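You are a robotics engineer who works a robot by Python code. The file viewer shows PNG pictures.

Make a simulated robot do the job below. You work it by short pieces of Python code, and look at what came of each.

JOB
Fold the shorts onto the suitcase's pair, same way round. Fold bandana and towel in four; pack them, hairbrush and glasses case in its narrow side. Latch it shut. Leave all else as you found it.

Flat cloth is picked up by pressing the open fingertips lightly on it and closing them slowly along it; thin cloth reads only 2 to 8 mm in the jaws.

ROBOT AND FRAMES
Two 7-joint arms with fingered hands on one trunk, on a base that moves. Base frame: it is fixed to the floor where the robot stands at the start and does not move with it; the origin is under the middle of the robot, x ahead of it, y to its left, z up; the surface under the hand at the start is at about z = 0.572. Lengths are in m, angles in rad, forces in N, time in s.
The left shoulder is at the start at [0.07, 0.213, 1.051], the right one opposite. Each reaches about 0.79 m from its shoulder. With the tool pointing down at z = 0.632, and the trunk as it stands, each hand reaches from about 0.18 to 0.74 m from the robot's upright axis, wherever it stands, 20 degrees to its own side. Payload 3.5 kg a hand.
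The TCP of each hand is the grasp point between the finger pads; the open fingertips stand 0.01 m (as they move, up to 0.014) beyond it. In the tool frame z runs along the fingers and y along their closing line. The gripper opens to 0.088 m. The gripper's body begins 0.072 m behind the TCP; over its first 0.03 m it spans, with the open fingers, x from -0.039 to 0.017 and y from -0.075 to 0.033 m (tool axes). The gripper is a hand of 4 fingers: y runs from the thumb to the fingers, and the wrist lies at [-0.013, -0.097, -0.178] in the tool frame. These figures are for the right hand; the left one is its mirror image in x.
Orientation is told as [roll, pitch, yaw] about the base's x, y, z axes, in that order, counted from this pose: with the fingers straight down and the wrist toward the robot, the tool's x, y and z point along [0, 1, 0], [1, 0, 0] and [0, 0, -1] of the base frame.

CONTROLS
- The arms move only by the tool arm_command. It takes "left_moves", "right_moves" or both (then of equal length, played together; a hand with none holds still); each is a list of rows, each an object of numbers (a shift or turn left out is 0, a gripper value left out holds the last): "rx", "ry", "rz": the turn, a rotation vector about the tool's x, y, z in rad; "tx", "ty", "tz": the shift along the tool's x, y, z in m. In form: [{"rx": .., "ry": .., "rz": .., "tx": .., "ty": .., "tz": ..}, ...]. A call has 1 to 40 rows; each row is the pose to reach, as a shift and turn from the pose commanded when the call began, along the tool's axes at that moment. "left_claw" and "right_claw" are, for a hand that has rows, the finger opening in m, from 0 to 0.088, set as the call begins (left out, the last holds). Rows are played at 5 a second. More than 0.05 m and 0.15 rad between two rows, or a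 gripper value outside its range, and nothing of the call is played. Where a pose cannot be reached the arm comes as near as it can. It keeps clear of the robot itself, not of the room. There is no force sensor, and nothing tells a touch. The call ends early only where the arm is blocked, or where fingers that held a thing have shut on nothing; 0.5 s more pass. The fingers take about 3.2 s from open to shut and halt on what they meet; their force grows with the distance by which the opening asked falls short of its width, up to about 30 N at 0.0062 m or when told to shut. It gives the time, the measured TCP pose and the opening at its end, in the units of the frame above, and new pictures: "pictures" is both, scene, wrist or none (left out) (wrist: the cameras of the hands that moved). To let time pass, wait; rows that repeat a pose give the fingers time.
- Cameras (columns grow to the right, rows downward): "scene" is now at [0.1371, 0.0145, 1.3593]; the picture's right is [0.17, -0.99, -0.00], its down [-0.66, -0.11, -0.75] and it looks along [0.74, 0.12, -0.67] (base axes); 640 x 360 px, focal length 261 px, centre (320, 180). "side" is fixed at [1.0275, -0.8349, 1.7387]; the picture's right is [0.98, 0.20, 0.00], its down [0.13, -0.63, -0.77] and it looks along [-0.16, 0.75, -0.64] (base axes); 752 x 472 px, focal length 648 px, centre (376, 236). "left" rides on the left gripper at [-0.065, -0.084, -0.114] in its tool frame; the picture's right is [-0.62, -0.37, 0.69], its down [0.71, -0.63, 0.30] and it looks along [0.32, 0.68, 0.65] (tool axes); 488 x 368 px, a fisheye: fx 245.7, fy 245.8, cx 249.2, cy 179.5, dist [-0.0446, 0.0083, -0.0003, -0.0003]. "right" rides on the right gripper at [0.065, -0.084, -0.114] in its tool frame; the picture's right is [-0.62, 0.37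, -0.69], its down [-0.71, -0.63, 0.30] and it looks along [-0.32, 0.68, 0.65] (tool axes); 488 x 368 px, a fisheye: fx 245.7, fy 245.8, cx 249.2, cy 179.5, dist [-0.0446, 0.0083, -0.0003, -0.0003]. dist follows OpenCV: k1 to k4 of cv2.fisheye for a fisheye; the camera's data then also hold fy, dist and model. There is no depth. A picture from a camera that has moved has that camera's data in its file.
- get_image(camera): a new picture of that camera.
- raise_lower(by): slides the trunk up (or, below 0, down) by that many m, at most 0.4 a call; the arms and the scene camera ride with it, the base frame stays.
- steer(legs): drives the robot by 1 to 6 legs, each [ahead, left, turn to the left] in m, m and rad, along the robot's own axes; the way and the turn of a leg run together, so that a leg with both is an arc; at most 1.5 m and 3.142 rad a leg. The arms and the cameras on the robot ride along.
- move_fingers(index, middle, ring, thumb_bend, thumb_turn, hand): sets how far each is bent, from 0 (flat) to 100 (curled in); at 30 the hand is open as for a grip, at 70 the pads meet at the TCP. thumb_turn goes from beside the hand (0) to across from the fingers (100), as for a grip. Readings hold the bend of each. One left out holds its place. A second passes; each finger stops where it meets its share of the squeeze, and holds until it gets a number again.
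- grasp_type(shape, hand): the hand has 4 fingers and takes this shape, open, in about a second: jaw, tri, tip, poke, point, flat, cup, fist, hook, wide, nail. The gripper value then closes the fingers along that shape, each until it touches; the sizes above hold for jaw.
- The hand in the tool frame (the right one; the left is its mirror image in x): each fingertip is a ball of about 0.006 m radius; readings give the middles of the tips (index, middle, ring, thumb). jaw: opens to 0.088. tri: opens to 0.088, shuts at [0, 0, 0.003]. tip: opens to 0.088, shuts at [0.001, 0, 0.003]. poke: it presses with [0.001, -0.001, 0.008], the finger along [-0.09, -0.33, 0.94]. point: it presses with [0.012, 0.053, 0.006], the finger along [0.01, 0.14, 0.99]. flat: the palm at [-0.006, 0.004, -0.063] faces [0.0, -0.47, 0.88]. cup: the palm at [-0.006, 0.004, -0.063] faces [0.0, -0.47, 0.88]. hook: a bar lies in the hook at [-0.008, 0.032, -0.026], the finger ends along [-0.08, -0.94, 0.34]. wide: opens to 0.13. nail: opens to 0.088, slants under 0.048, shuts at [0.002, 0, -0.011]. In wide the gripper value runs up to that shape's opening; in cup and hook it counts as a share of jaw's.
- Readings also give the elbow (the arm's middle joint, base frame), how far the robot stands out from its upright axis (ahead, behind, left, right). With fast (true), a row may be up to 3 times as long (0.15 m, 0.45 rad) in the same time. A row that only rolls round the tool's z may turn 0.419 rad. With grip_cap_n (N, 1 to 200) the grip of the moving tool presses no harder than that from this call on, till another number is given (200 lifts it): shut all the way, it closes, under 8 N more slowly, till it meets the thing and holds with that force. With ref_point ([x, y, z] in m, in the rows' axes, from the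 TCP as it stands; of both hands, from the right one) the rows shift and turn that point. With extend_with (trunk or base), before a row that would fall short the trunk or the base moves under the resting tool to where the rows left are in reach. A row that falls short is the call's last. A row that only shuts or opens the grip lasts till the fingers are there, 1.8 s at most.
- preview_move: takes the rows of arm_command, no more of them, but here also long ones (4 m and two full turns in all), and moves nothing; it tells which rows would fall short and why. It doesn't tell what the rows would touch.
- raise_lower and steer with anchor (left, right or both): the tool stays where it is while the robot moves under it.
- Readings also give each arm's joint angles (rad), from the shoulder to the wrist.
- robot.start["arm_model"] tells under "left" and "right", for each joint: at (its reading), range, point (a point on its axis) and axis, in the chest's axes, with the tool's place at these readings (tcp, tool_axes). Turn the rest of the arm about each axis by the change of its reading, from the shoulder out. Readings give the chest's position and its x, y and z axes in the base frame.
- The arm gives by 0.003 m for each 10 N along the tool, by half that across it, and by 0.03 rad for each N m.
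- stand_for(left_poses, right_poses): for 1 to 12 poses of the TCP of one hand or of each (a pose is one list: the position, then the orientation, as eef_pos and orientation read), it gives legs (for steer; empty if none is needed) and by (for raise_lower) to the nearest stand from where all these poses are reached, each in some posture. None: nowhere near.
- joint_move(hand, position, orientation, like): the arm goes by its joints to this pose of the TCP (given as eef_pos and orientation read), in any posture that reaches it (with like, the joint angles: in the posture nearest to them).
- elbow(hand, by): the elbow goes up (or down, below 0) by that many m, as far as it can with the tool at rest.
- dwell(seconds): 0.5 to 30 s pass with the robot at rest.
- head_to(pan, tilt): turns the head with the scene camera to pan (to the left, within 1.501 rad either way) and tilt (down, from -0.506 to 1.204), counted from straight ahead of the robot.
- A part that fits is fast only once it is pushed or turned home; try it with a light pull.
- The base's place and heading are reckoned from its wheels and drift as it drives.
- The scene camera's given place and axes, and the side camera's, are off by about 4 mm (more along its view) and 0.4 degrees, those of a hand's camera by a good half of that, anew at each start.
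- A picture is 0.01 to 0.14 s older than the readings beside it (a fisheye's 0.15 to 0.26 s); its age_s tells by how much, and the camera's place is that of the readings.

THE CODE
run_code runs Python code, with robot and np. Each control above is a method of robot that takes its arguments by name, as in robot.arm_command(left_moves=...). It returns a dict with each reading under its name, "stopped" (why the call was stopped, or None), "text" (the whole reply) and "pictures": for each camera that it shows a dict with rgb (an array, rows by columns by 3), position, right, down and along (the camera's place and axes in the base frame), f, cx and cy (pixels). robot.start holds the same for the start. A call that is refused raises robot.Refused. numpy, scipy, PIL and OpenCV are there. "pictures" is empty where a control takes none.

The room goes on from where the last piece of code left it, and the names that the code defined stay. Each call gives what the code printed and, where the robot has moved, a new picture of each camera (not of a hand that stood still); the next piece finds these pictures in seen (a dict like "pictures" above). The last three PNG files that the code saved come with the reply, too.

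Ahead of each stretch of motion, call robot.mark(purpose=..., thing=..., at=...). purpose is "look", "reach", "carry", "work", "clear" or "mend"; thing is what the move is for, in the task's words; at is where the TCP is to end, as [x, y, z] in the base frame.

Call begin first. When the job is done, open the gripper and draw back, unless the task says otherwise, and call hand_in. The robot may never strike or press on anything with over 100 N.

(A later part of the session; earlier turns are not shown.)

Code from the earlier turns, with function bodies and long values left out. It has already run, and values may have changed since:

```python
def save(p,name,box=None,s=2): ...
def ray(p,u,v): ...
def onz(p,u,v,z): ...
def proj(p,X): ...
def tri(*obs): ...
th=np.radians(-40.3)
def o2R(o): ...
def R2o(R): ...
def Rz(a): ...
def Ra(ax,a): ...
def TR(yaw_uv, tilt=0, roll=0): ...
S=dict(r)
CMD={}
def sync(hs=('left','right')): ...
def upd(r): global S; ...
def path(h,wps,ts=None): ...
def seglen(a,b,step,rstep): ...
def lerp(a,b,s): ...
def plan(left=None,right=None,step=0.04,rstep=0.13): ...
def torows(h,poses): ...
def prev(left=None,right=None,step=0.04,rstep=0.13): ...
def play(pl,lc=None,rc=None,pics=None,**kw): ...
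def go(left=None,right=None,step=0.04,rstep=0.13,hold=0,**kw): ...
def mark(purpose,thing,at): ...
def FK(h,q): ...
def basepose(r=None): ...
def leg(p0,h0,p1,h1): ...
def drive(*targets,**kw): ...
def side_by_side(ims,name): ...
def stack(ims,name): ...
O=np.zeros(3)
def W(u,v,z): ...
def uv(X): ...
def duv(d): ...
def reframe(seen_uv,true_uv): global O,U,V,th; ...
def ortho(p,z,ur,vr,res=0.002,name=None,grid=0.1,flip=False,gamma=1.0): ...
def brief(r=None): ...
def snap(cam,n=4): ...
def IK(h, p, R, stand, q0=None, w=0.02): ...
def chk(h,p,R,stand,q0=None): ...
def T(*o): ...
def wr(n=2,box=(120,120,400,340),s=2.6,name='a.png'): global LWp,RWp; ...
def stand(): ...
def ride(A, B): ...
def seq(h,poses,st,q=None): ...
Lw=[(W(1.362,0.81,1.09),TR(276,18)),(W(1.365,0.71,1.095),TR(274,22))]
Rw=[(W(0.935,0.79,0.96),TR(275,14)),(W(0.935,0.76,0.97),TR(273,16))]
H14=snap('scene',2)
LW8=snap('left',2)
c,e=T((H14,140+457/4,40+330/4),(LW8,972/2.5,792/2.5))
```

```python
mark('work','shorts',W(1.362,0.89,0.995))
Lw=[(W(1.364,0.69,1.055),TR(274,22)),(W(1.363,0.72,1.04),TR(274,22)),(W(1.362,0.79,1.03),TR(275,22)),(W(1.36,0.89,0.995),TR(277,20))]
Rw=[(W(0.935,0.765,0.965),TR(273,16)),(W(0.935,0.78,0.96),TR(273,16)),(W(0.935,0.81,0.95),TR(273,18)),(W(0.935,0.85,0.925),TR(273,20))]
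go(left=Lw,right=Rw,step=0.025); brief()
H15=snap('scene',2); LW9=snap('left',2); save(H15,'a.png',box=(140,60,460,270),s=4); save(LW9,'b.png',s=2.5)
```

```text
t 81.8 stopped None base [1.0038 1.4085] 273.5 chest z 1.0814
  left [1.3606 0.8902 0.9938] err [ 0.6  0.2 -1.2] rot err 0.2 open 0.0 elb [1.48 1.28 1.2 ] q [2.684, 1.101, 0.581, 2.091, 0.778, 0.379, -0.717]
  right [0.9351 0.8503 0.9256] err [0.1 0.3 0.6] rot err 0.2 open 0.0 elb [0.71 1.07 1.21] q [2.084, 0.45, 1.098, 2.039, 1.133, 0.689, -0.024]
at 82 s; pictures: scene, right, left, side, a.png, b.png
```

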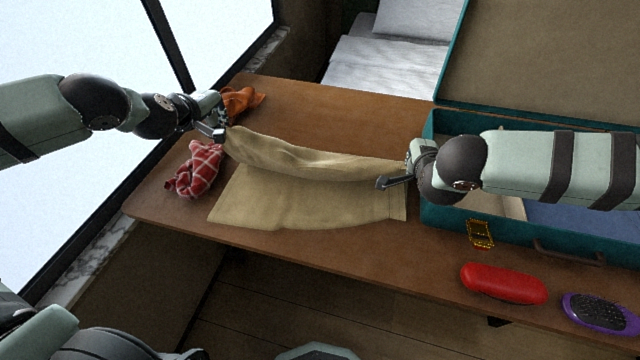

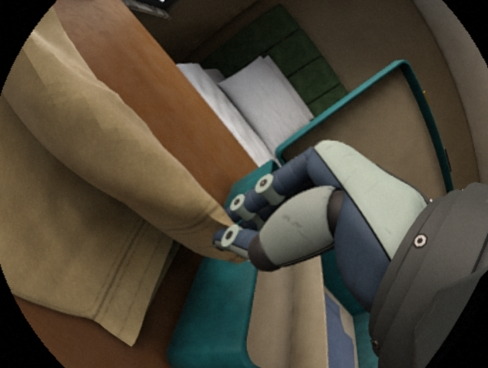

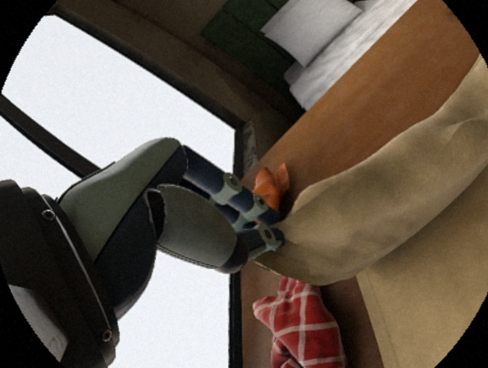

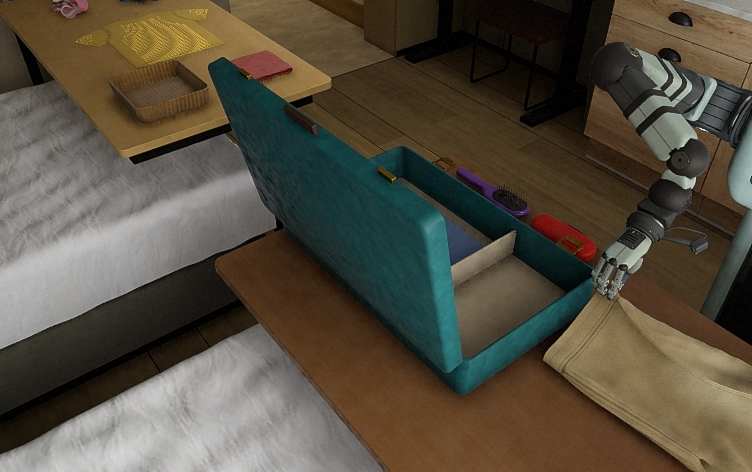

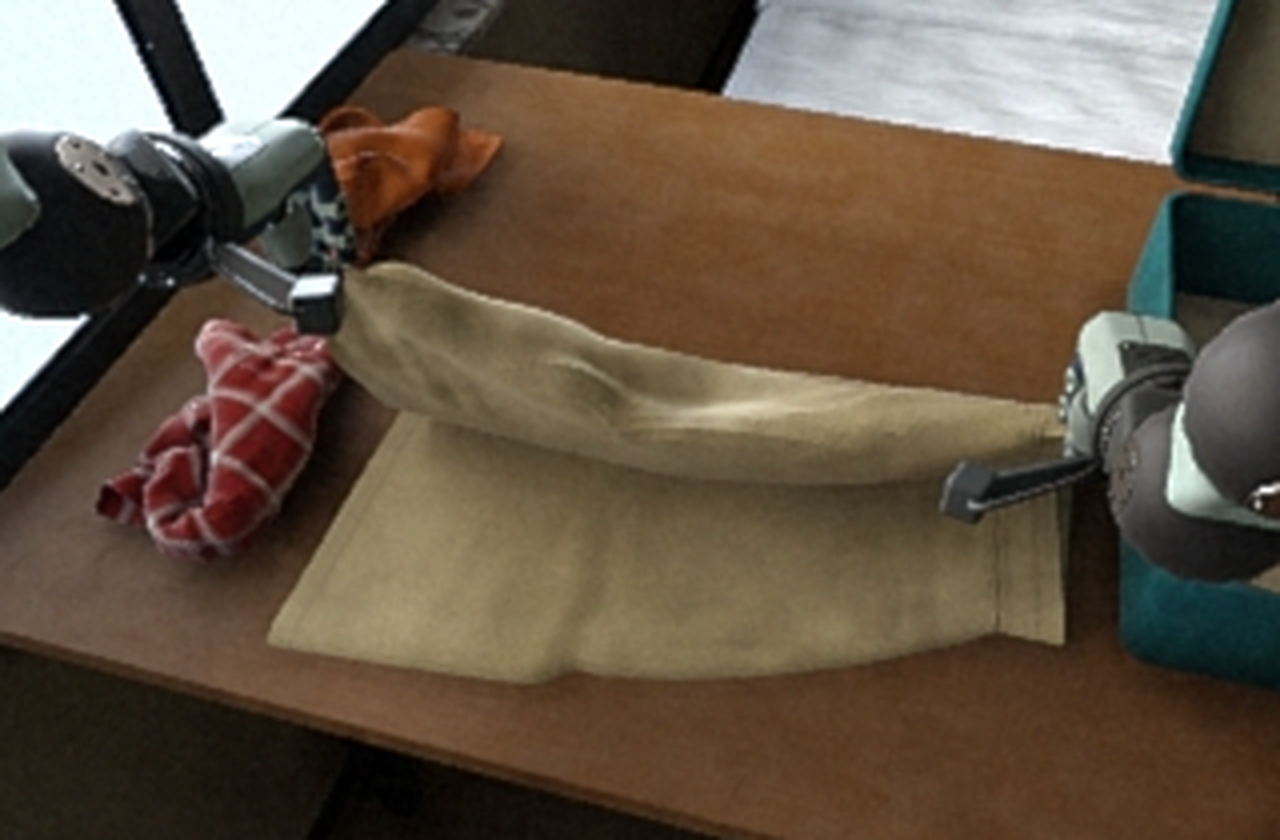

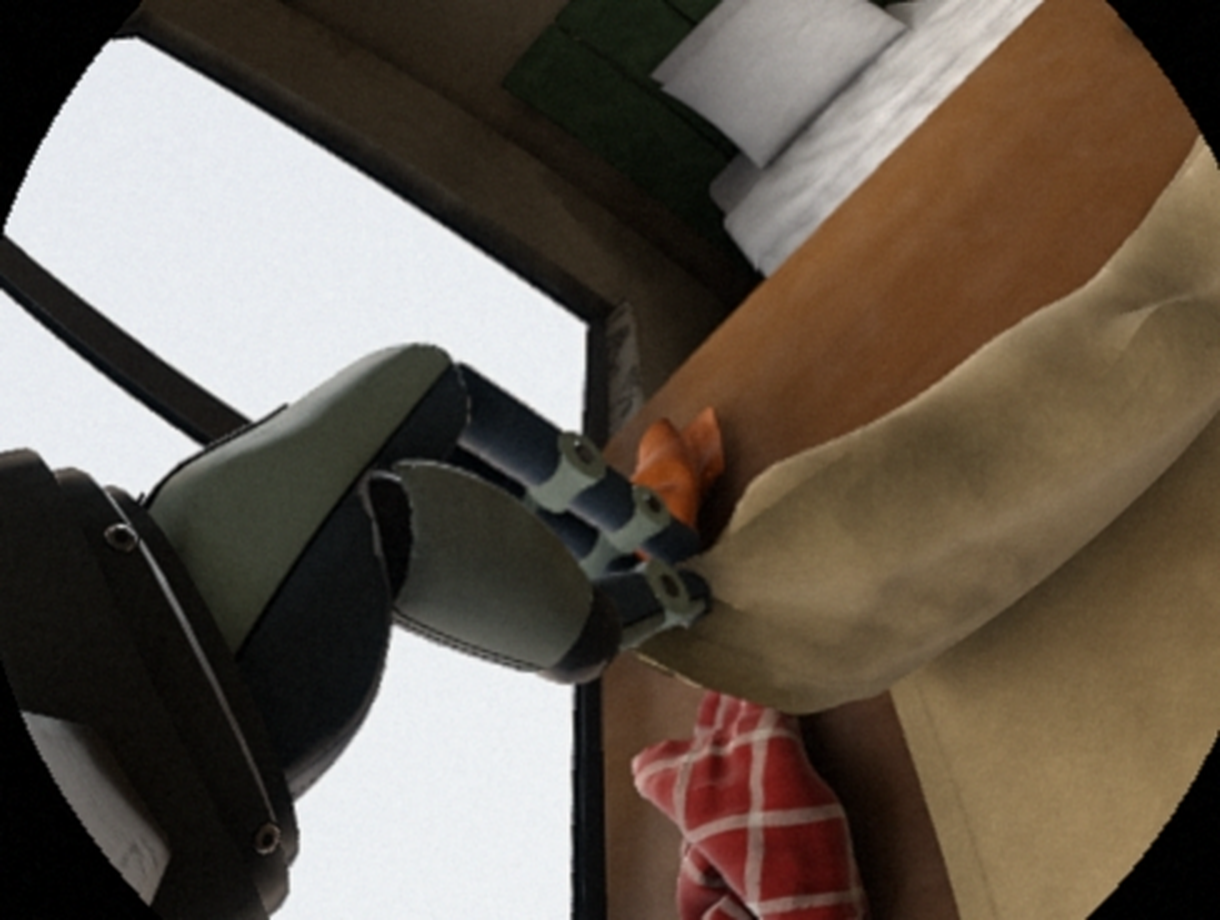

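```python
mark('work','shorts',W(1.36,1.02,0.83))
Lw=[(W(1.36,0.955,0.94),TR(278,18)),(W(1.359,1.005,0.875),TR(277,16)),(W(1.358,1.02,0.83),TR(276,15))]
Rw=[(W(0.936,0.875,0.895),TR(272,22)),(W(0.937,0.895,0.865),TR(271,22)),(W(0.938,0.90,0.842),TR(271,22))]
prev(left=Lw,right=Rw)
go(left=Lw,right=Rw,step=0.025); brief()
H16=snap('scene',2); ortho(H16,0.812,(0.8,1.6),(0.6,1.12),0.0007,'a.png',grid=0.05); wr(name='b.png',box=(0,0,488,368),s=1.6)
```

```text
every row is in reach
left fingertips at the last pose, as now bent (base frame): [[1.629, -0.164, 0.827], [1.641, -0.171, 0.825], [1.651, -0.18, 0.827], [1.639, -0.157, 0.823]]
right fingertips at the last pose, as now bent (base frame): [[1.249, 0.033, 0.839], [1.239, 0.043, 0.839], [1.23, 0.054, 0.841], [1.256, 0.046, 0.834]]
t 85.2 stopped None base [1.0038 1.4085] 273.5 chest z 1.081
  left [1.3587 1.0194 0.8292] err [ 0.7 -0.6 -0.8] rot err 0.2 open 0.0 elb [1.5 1.4 1. ] q [2.522, 1.895, 0.522, 2.436, 0.792, 0.745, -1.293]
  right [0.938  0.899  0.8419] err [ 0.  -1.  -0.1] rot err 0.3 open 0.0 elb [0.8  1.05 1.2 ] q [2.047, 0.113, 0.789, 2.157, 1.21, 0.895, 0.562]
at 85 s; pictures: scene, right, left, side, a.png, b.png
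```

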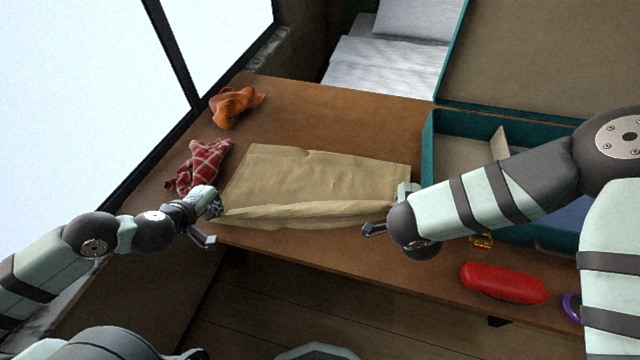

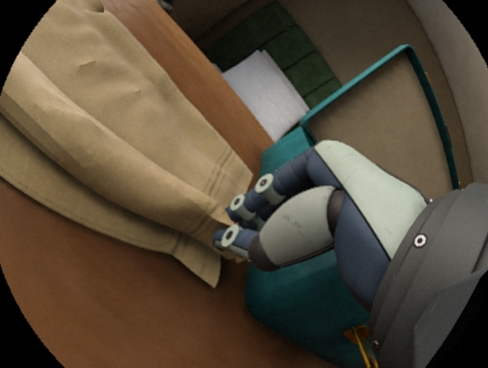

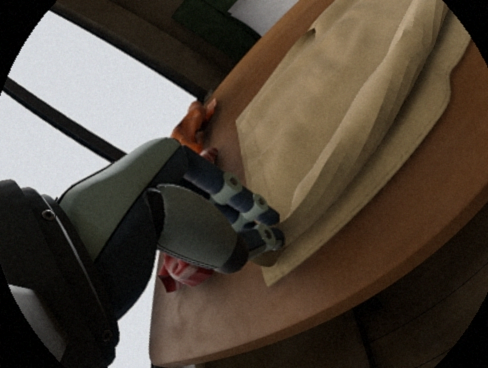

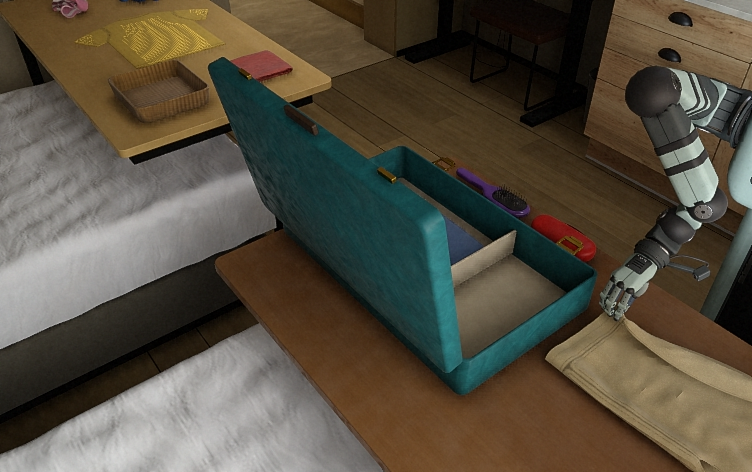

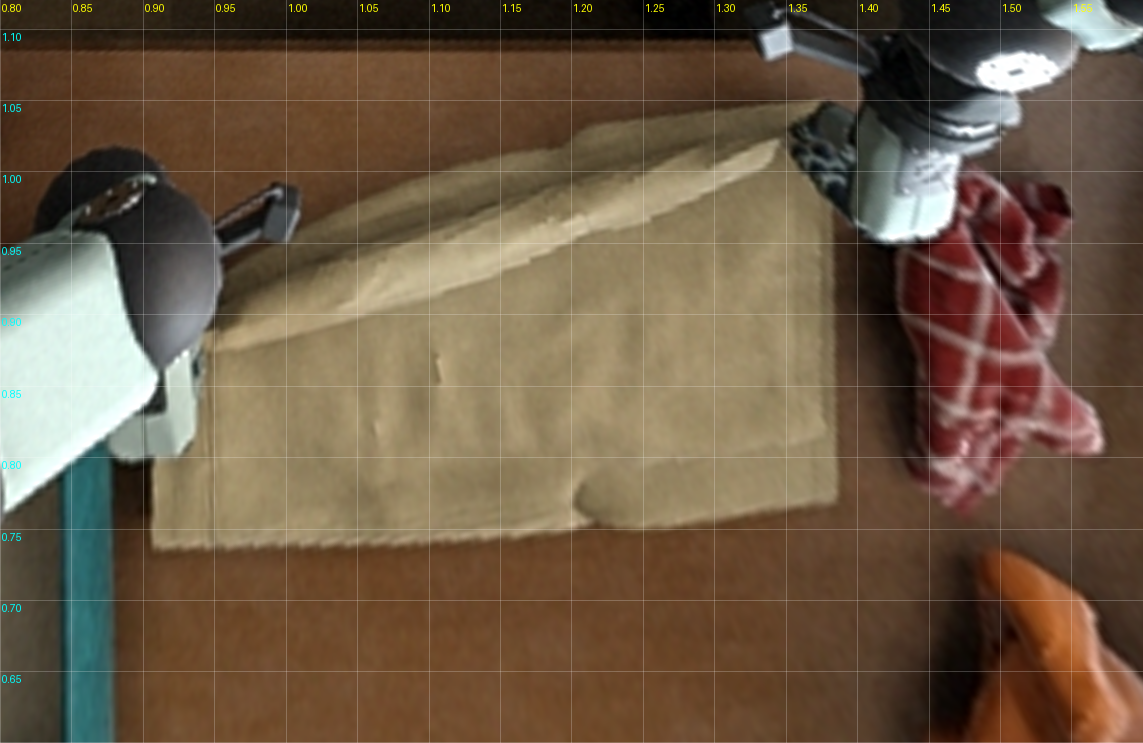

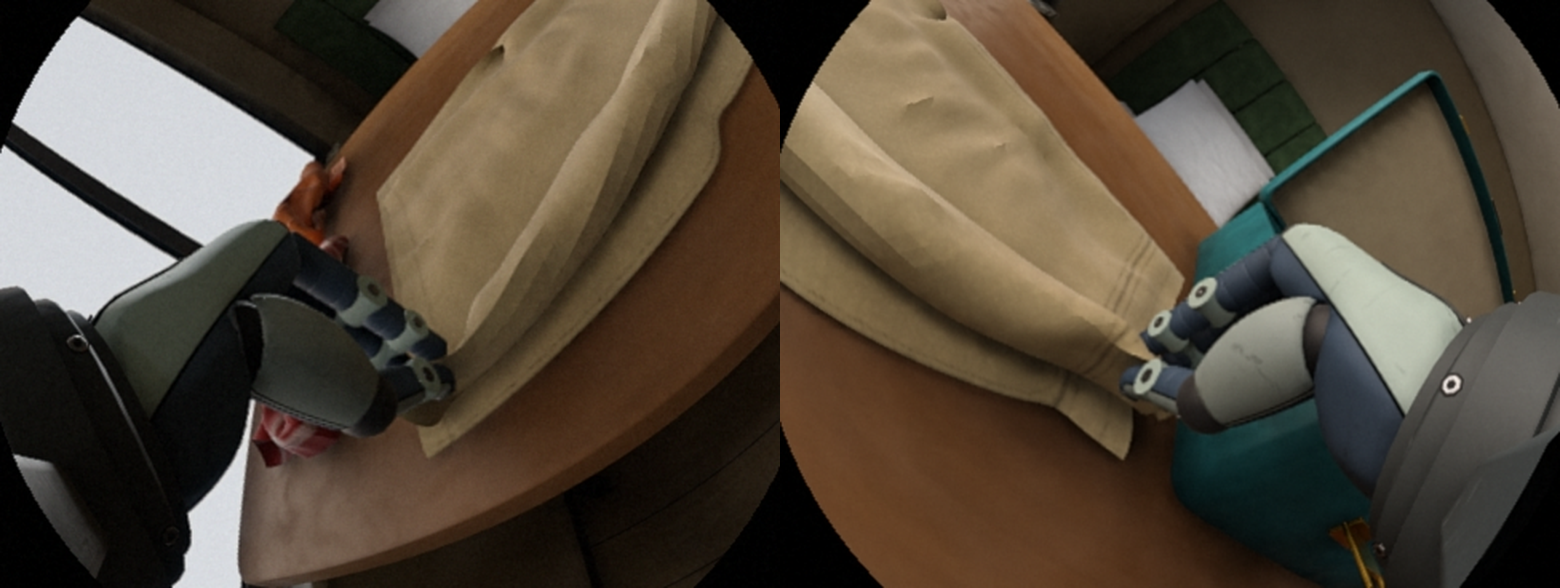

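```python
go(left=[(W(1.36,0.995,0.826),TR(276,20))],right=[(W(0.938,0.886,0.838),TR(271,26))],step=0.012)
mark('clear','shorts',W(1.36,1.03,0.88))
go(left=[CMD['left']],right=[CMD['right']],lc=0.025,rc=0.025); brief()
go(left=[(W(1.365,1.03,0.84),TR(276,15)),(W(1.36,1.035,0.89),TR(276,10))],right=[(W(0.938,0.92,0.85),TR(271,20)),(W(0.94,0.94,0.90),TR(271,10))],step=0.02); brief()
H17=snap('scene',2); ortho(H17,0.812,(0.8,1.6),(0.6,1.12),0.0007,'a.png',grid=0.05); wr(name='b.png',box=(0,0,488,368),s=1.6)
```

```text
t 88.3 stopped None base [1.0038 1.4085] 273.5 chest z 1.081
  left [1.3605 0.9946 0.8251] err [ 0.5 -0.4 -0.9] rot err 0.3 open 0.0245 elb [1.5  1.4  0.98] q [2.601, 1.943, 0.354, 2.372, 0.538, 0.777, -1.546]
  right [0.9381 0.8852 0.8381] err [ 0.1 -0.8  0.1] rot err 0.3 open 0.0264 elb [0.81 1.05 1.19] q [2.009, 0.086, 0.754, 2.108, 1.222, 0.976, 0.595]
t 89.9 stopped None base [1.0038 1.4085] 273.5 chest z 1.0812
  left [1.3605 1.0349 0.8891] err [ 0.5 -0.1 -0.9] rot err 0.1 open 0.0245 elb [1.52 1.37 1.06] q [2.491, 1.695, 0.883, 2.515, 1.232, 0.503, -0.796]
  right [0.9405 0.9393 0.8997] err [ 0.5 -0.7 -0.3] rot err 0.3 open 0.0264 elb [0.76 1.1  1.27] q [2.311, 0.227, 0.918, 2.283, 1.115, 0.476, 0.436]
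at 90 s; pictures: scene, right, left, side, a.png, b.png
```

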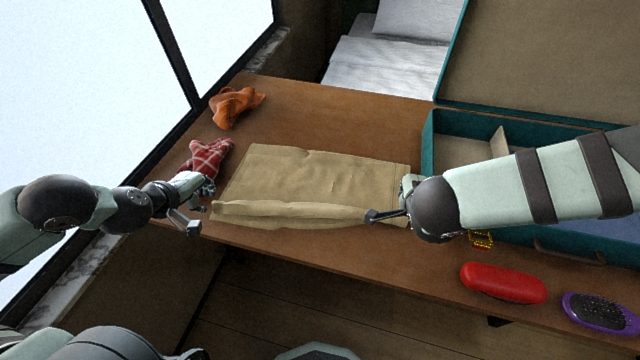

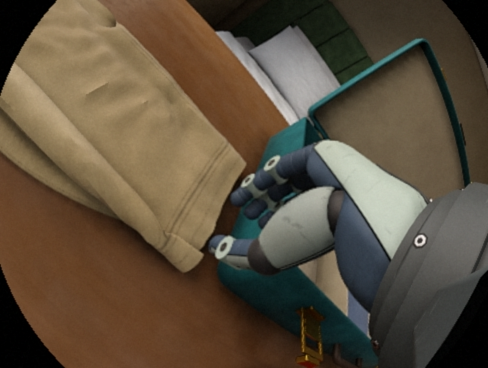

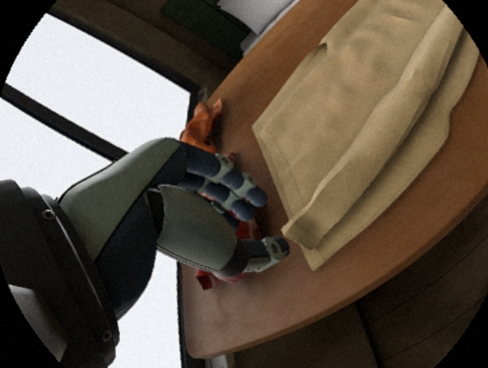

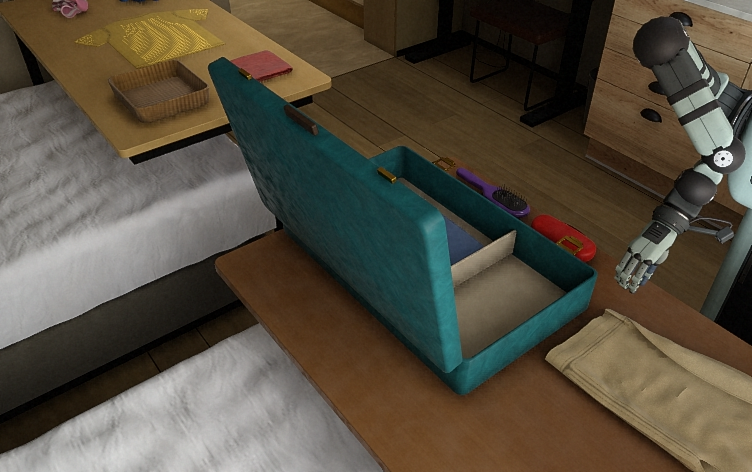

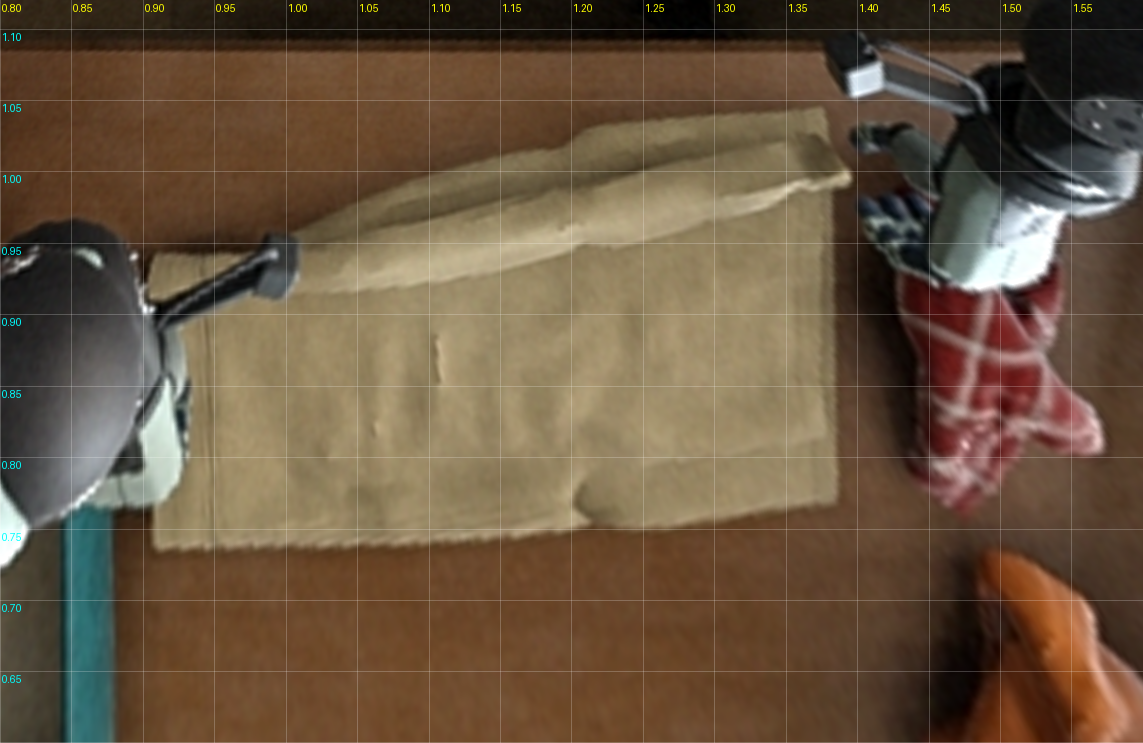

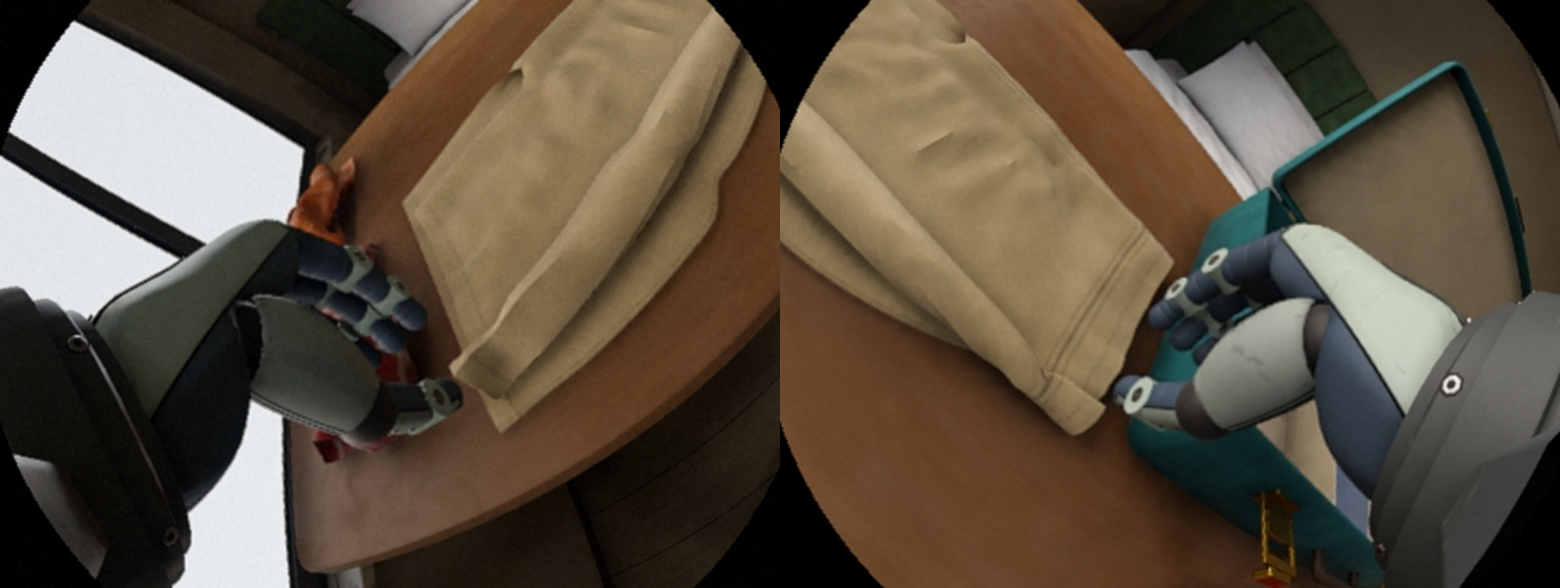

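```python
brief()
RW8=snap('right',5); SD1=snap('side',5); H17=snap('scene',4)
save(RW8,'a.png',box=(40,100,300,320),s=5); save(SD1,'b.png',box=(530,280,752,472),s=5)
ortho(RW8,0.82,(0.85,1.15),(0.70,1.02),0.0004,'c.png',grid=0.02)
```

```text
t 89.9 stopped None base [1.0038 1.4085] 273.5 chest z 1.0812
  left [1.3605 1.0349 0.8891] err [ 0.5 -0.1 -0.9] rot err 0.1 open 0.0245 elb [1.52 1.37 1.06] q [2.491, 1.695, 0.883, 2.515, 1.232, 0.503, -0.796]
  right [0.9405 0.9393 0.8997] err [ 0.5 -0.7 -0.3] rot err 0.3 open 0.0264 elb [0.76 1.1  1.27] q [2.311, 0.227, 0.918, 2.283, 1.115, 0.476, 0.436]
at 90 s; pictures: a.png, b.png, c.png
```

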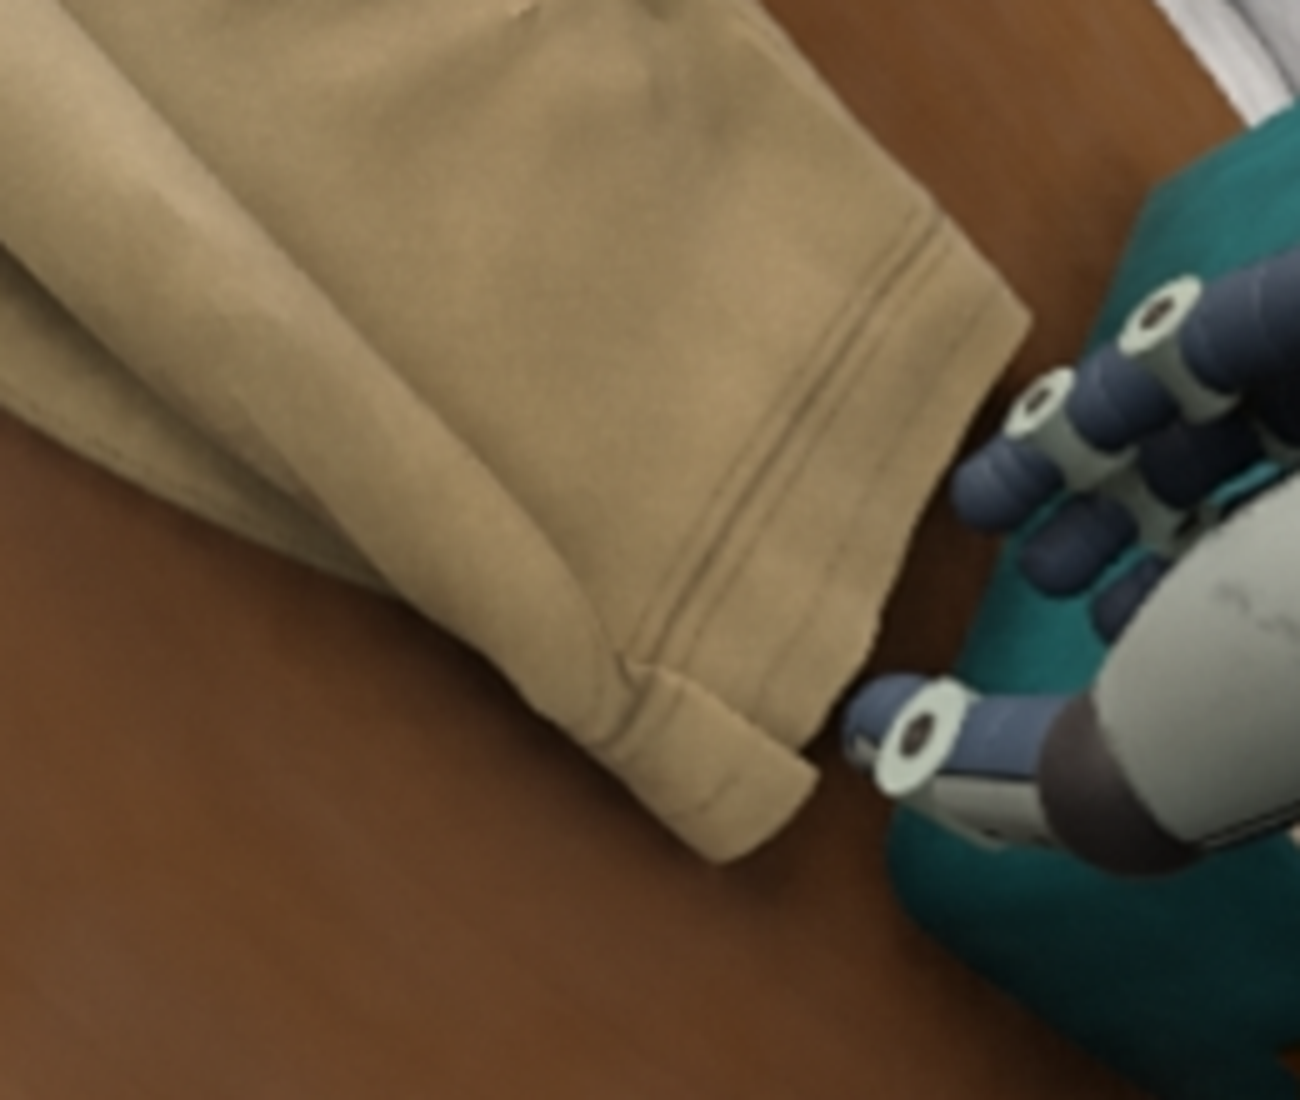

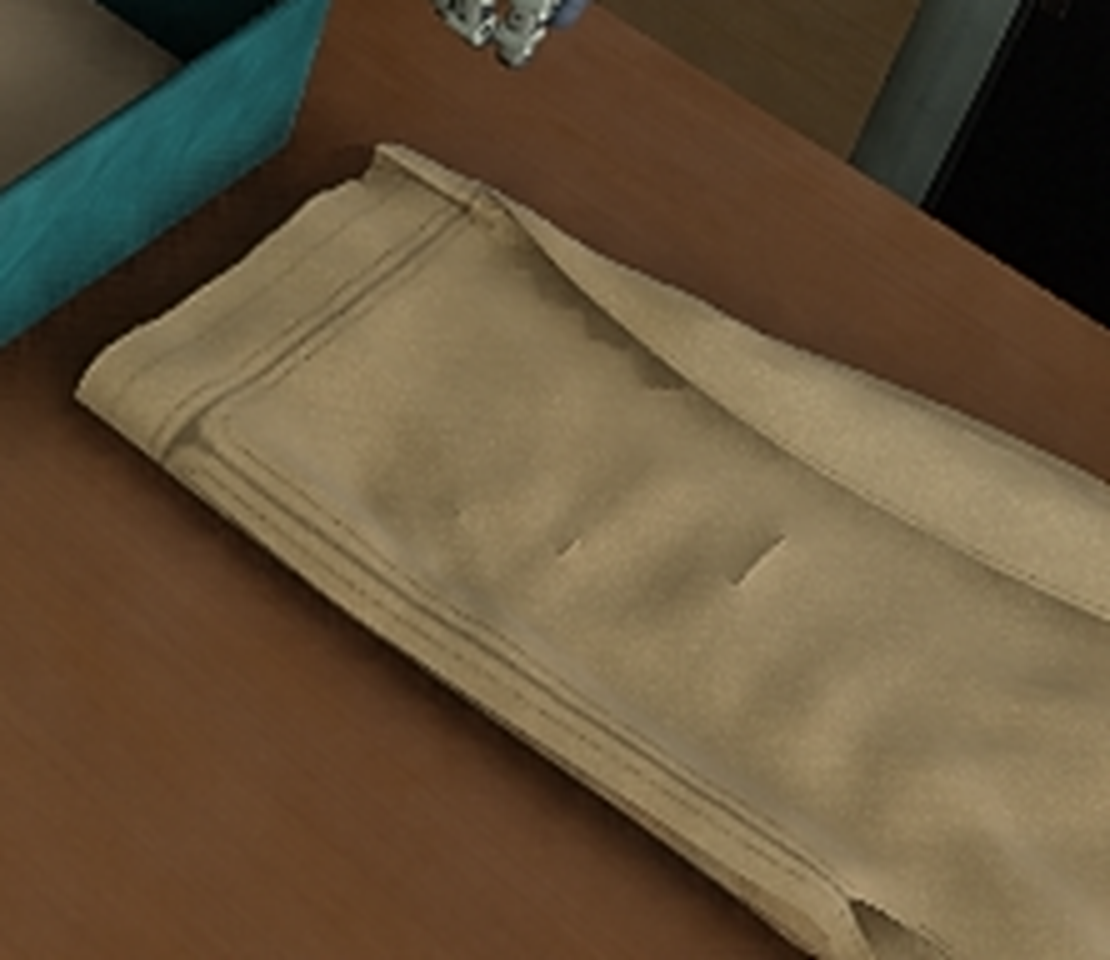

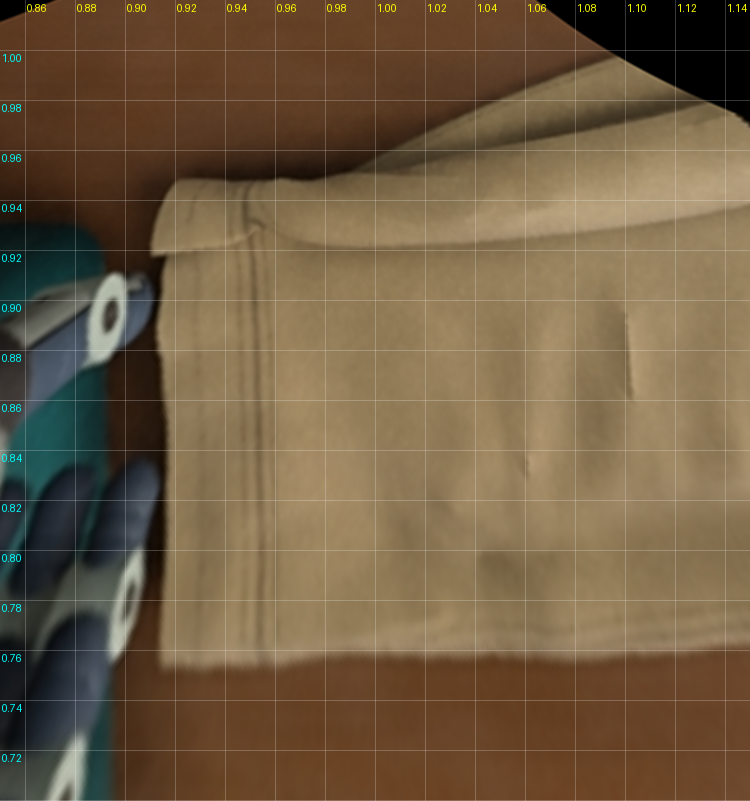

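```python
th0=np.radians(-40.3)
def sidefix(p):
    M=Rz(th-th0); q=dict(p); q['position']=O+M@np.array(p['position'])
    for k in ('right','down','along'): q[k]=M@np.array(p[k])
    return q
SDf=sidefix(SD1); LW10=snap('left',5)
ur,vr=(0.88,1.42),(0.88,1.08)
stack([ortho(p,0.83,ur,vr,0.0005,grid=0.02) for p in (H17,SDf,LW10)],'a.png')
stack([ortho(p,0.797,(0.8,1.42),(0.7,1.11),0.0008,grid=0.05) for p in (H17,SDf)],'b.png')
for p in (H17,SDf,LW10,RW8): print(uv(p['position']))
```

```text
[1.0283 1.2841 1.3751]
[1.3236 0.0277 1.7387]
[1.2861 1.129  0.9849]
[1.0031 1.0431 0.996 ]
at 90 s; pictures: a.png, b.png
```

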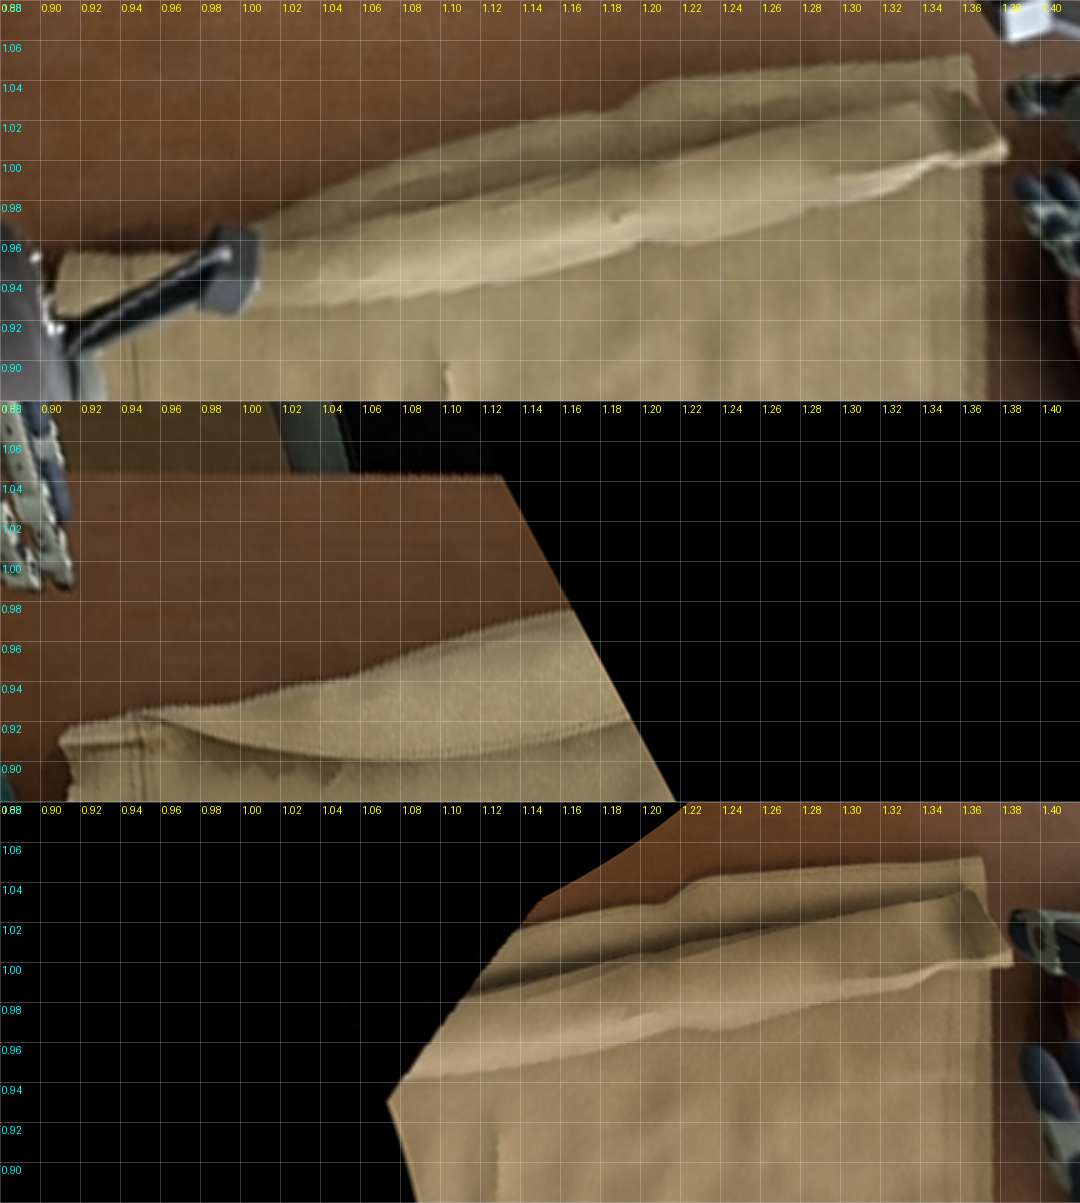

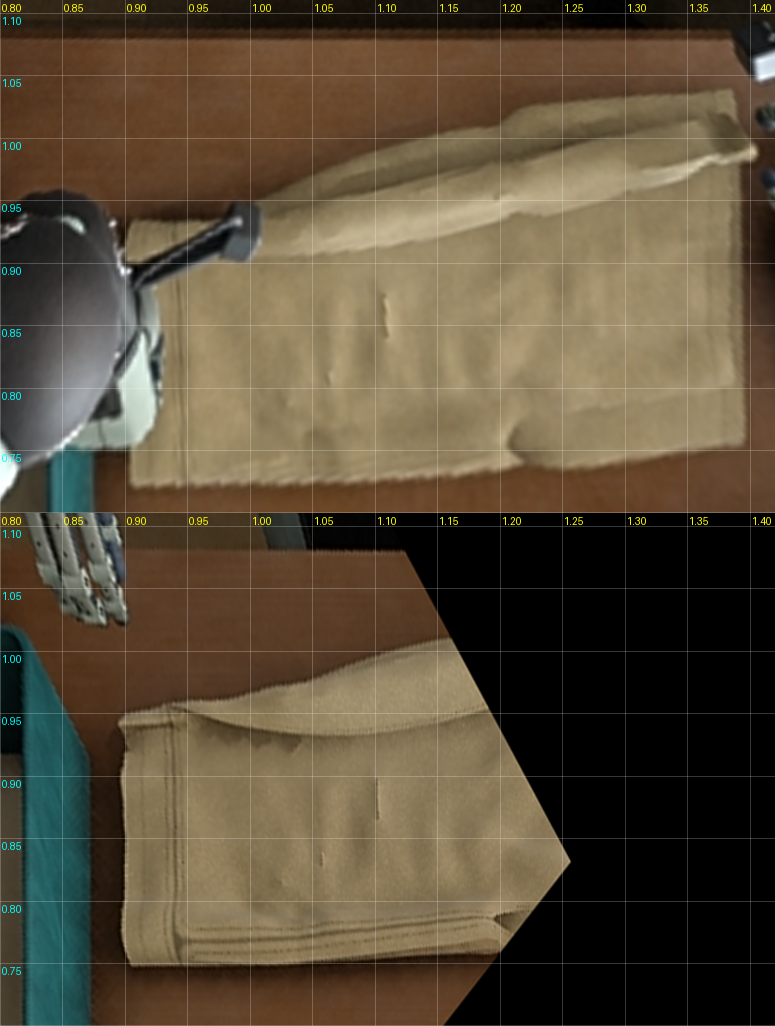

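```python
mark('mend','shorts',W(0.995,0.935,0.85))
r=upd(robot.raise_lower(by=0.08,anchor='both')); sync(); brief()
Lw=[(W(1.335,1.005,0.862),TR(276,0))]; Rw=[(W(0.995,0.932,0.862),TR(280,0))]
prev(left=Lw,right=Rw)
go(left=Lw,right=Rw,lc=0.05,rc=0.05,step=0.02,hold=2); brief()
wr(n=3,name='a.png',box=(120,100,420,368),s=2.6); LW11,RW11=LWp,RWp
```

```text
t 91.7 stopped None base [1.0038 1.4085] 273.5 chest z 1.1607
  left [1.3602 1.0342 0.8877] err [0. 0. 0.] rot err 0.0 open 0.0245 elb [1.51 1.39 1.1 ] q [2.417, 1.82, 0.545, 2.419, 0.787, 0.723, -1.236]
  right [0.9404 0.9388 0.8989] err [0. 0. 0.] rot err 0.0 open 0.0264 elb [0.79 1.06 1.29] q [2.077, 0.136, 0.806, 2.208, 1.096, 0.705, 0.489]
every row is in reach
left fingertips at the last pose, as now bent (base frame): [[1.59, -0.173, 0.86], [1.602, -0.181, 0.86], [1.612, -0.19, 0.862], [1.617, -0.146, 0.86]]
right fingertips at the last pose, as now bent (base frame): [[1.304, 0.004, 0.86], [1.292, 0.011, 0.86], [1.28, 0.019, 0.862], [1.32, 0.038, 0.861]]
t 93.3 stopped None base [1.0038 1.4085] 273.5 chest z 1.1626
  left [1.3348 1.0045 0.8635] err [-0.2 -0.5  1.5] rot err 0.5 open 0.0499 elb [1.5  1.26 1.22] q [2.283, 1.189, 0.408, 2.269, 0.588, 0.609, -0.785]
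  right [0.9947 0.9322 0.8629] err [-0.3  0.2  0.9] rot err 0.3 open 0.048 elb [0.8  1.05 1.26] q [1.976, 0.127, 0.838, 1.976, 0.848, 0.517, 0.077]
at 93 s; pictures: scene, right, left, side, a.png
```

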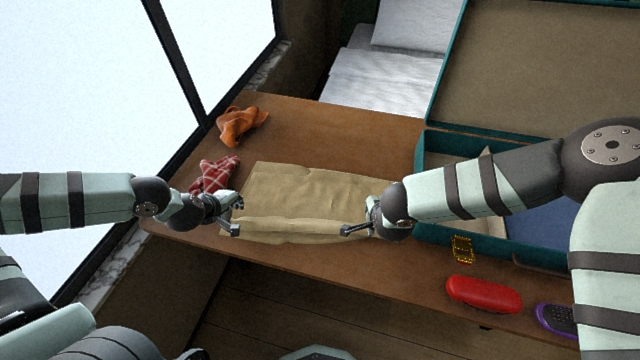

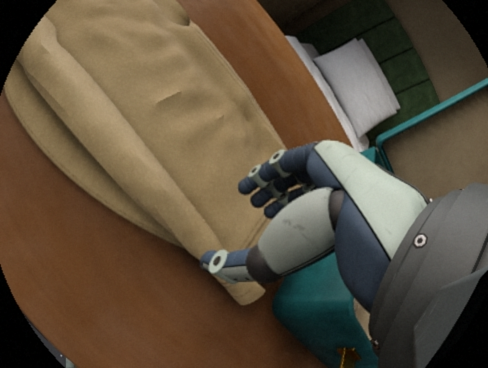

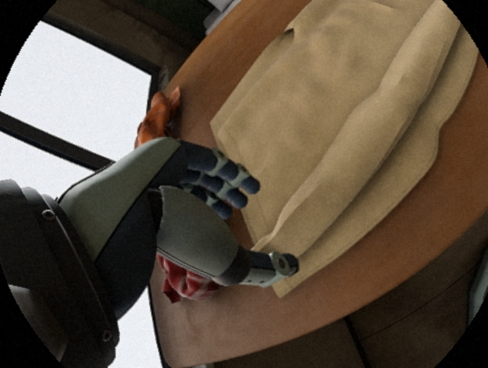

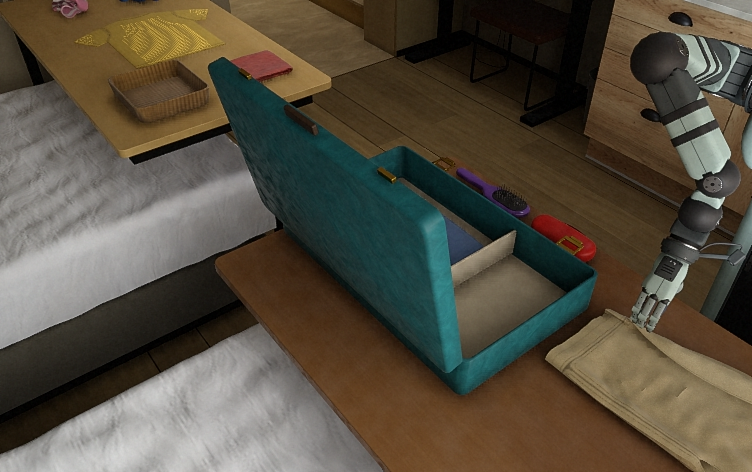

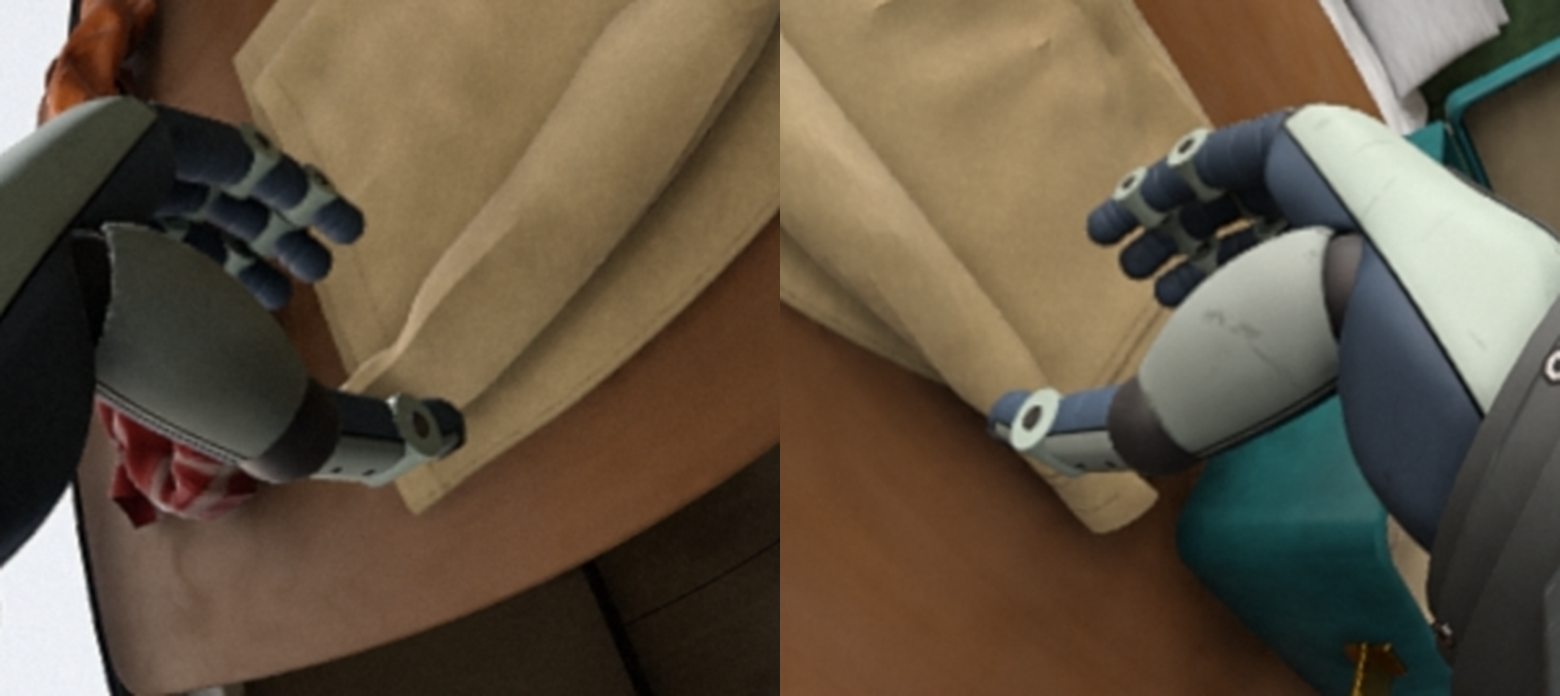

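```python
go(left=[(W(1.335,1.003,0.821),TR(276,0))],right=[(W(0.995,0.931,0.814),TR(280,0))],step=0.015); brief()
go(left=[(W(1.335,1.014,0.821),TR(276,0))],right=[(W(0.994,0.948,0.814),TR(280,0))],step=0.004,lc=0.016,rc=0.016,hold=2); brief()
wr(n=2,name='a.png',box=(120,100,420,368),s=2.6); save(snap('side',2),'b.png',box=(530,250,752,442),s=5)
```

```text
t 94.5 stopped None base [1.0038 1.4085] 273.5 chest z 1.1626
  left [1.3352 1.0028 0.8219] err [ 0.2 -0.2  0.9] rot err 0.4 open 0.0499 elb [1.49 1.24 1.21] q [2.096, 1.143, 0.405, 2.194, 0.379, 0.663, -0.892]
  right [0.9946 0.9311 0.8141] err [-0.4  0.1  0.1] rot err 0.3 open 0.048 elb [0.81 1.04 1.23] q [1.852, 0.087, 0.768, 1.892, 0.77, 0.6, 0.031]
t 96.3 stopped None base [1.0038 1.4085] 273.5 chest z 1.1625
  left [1.3346 1.014  0.8222] err [-0.4  0.   1.2] rot err 0.5 open 0.0105 elb [1.5  1.25 1.2 ] q [2.114, 1.18, 0.382, 2.227, 0.377, 0.686, -0.918]
  right [0.9939 0.9478 0.8149] err [-0.1 -0.2  0.9] rot err 0.4 open 0.0118 elb [0.81 1.04 1.23] q [1.857, 0.077, 0.775, 1.95, 0.812, 0.635, 0.098]
at 96 s; pictures: scene, right, left, side, a.png, b.png
```

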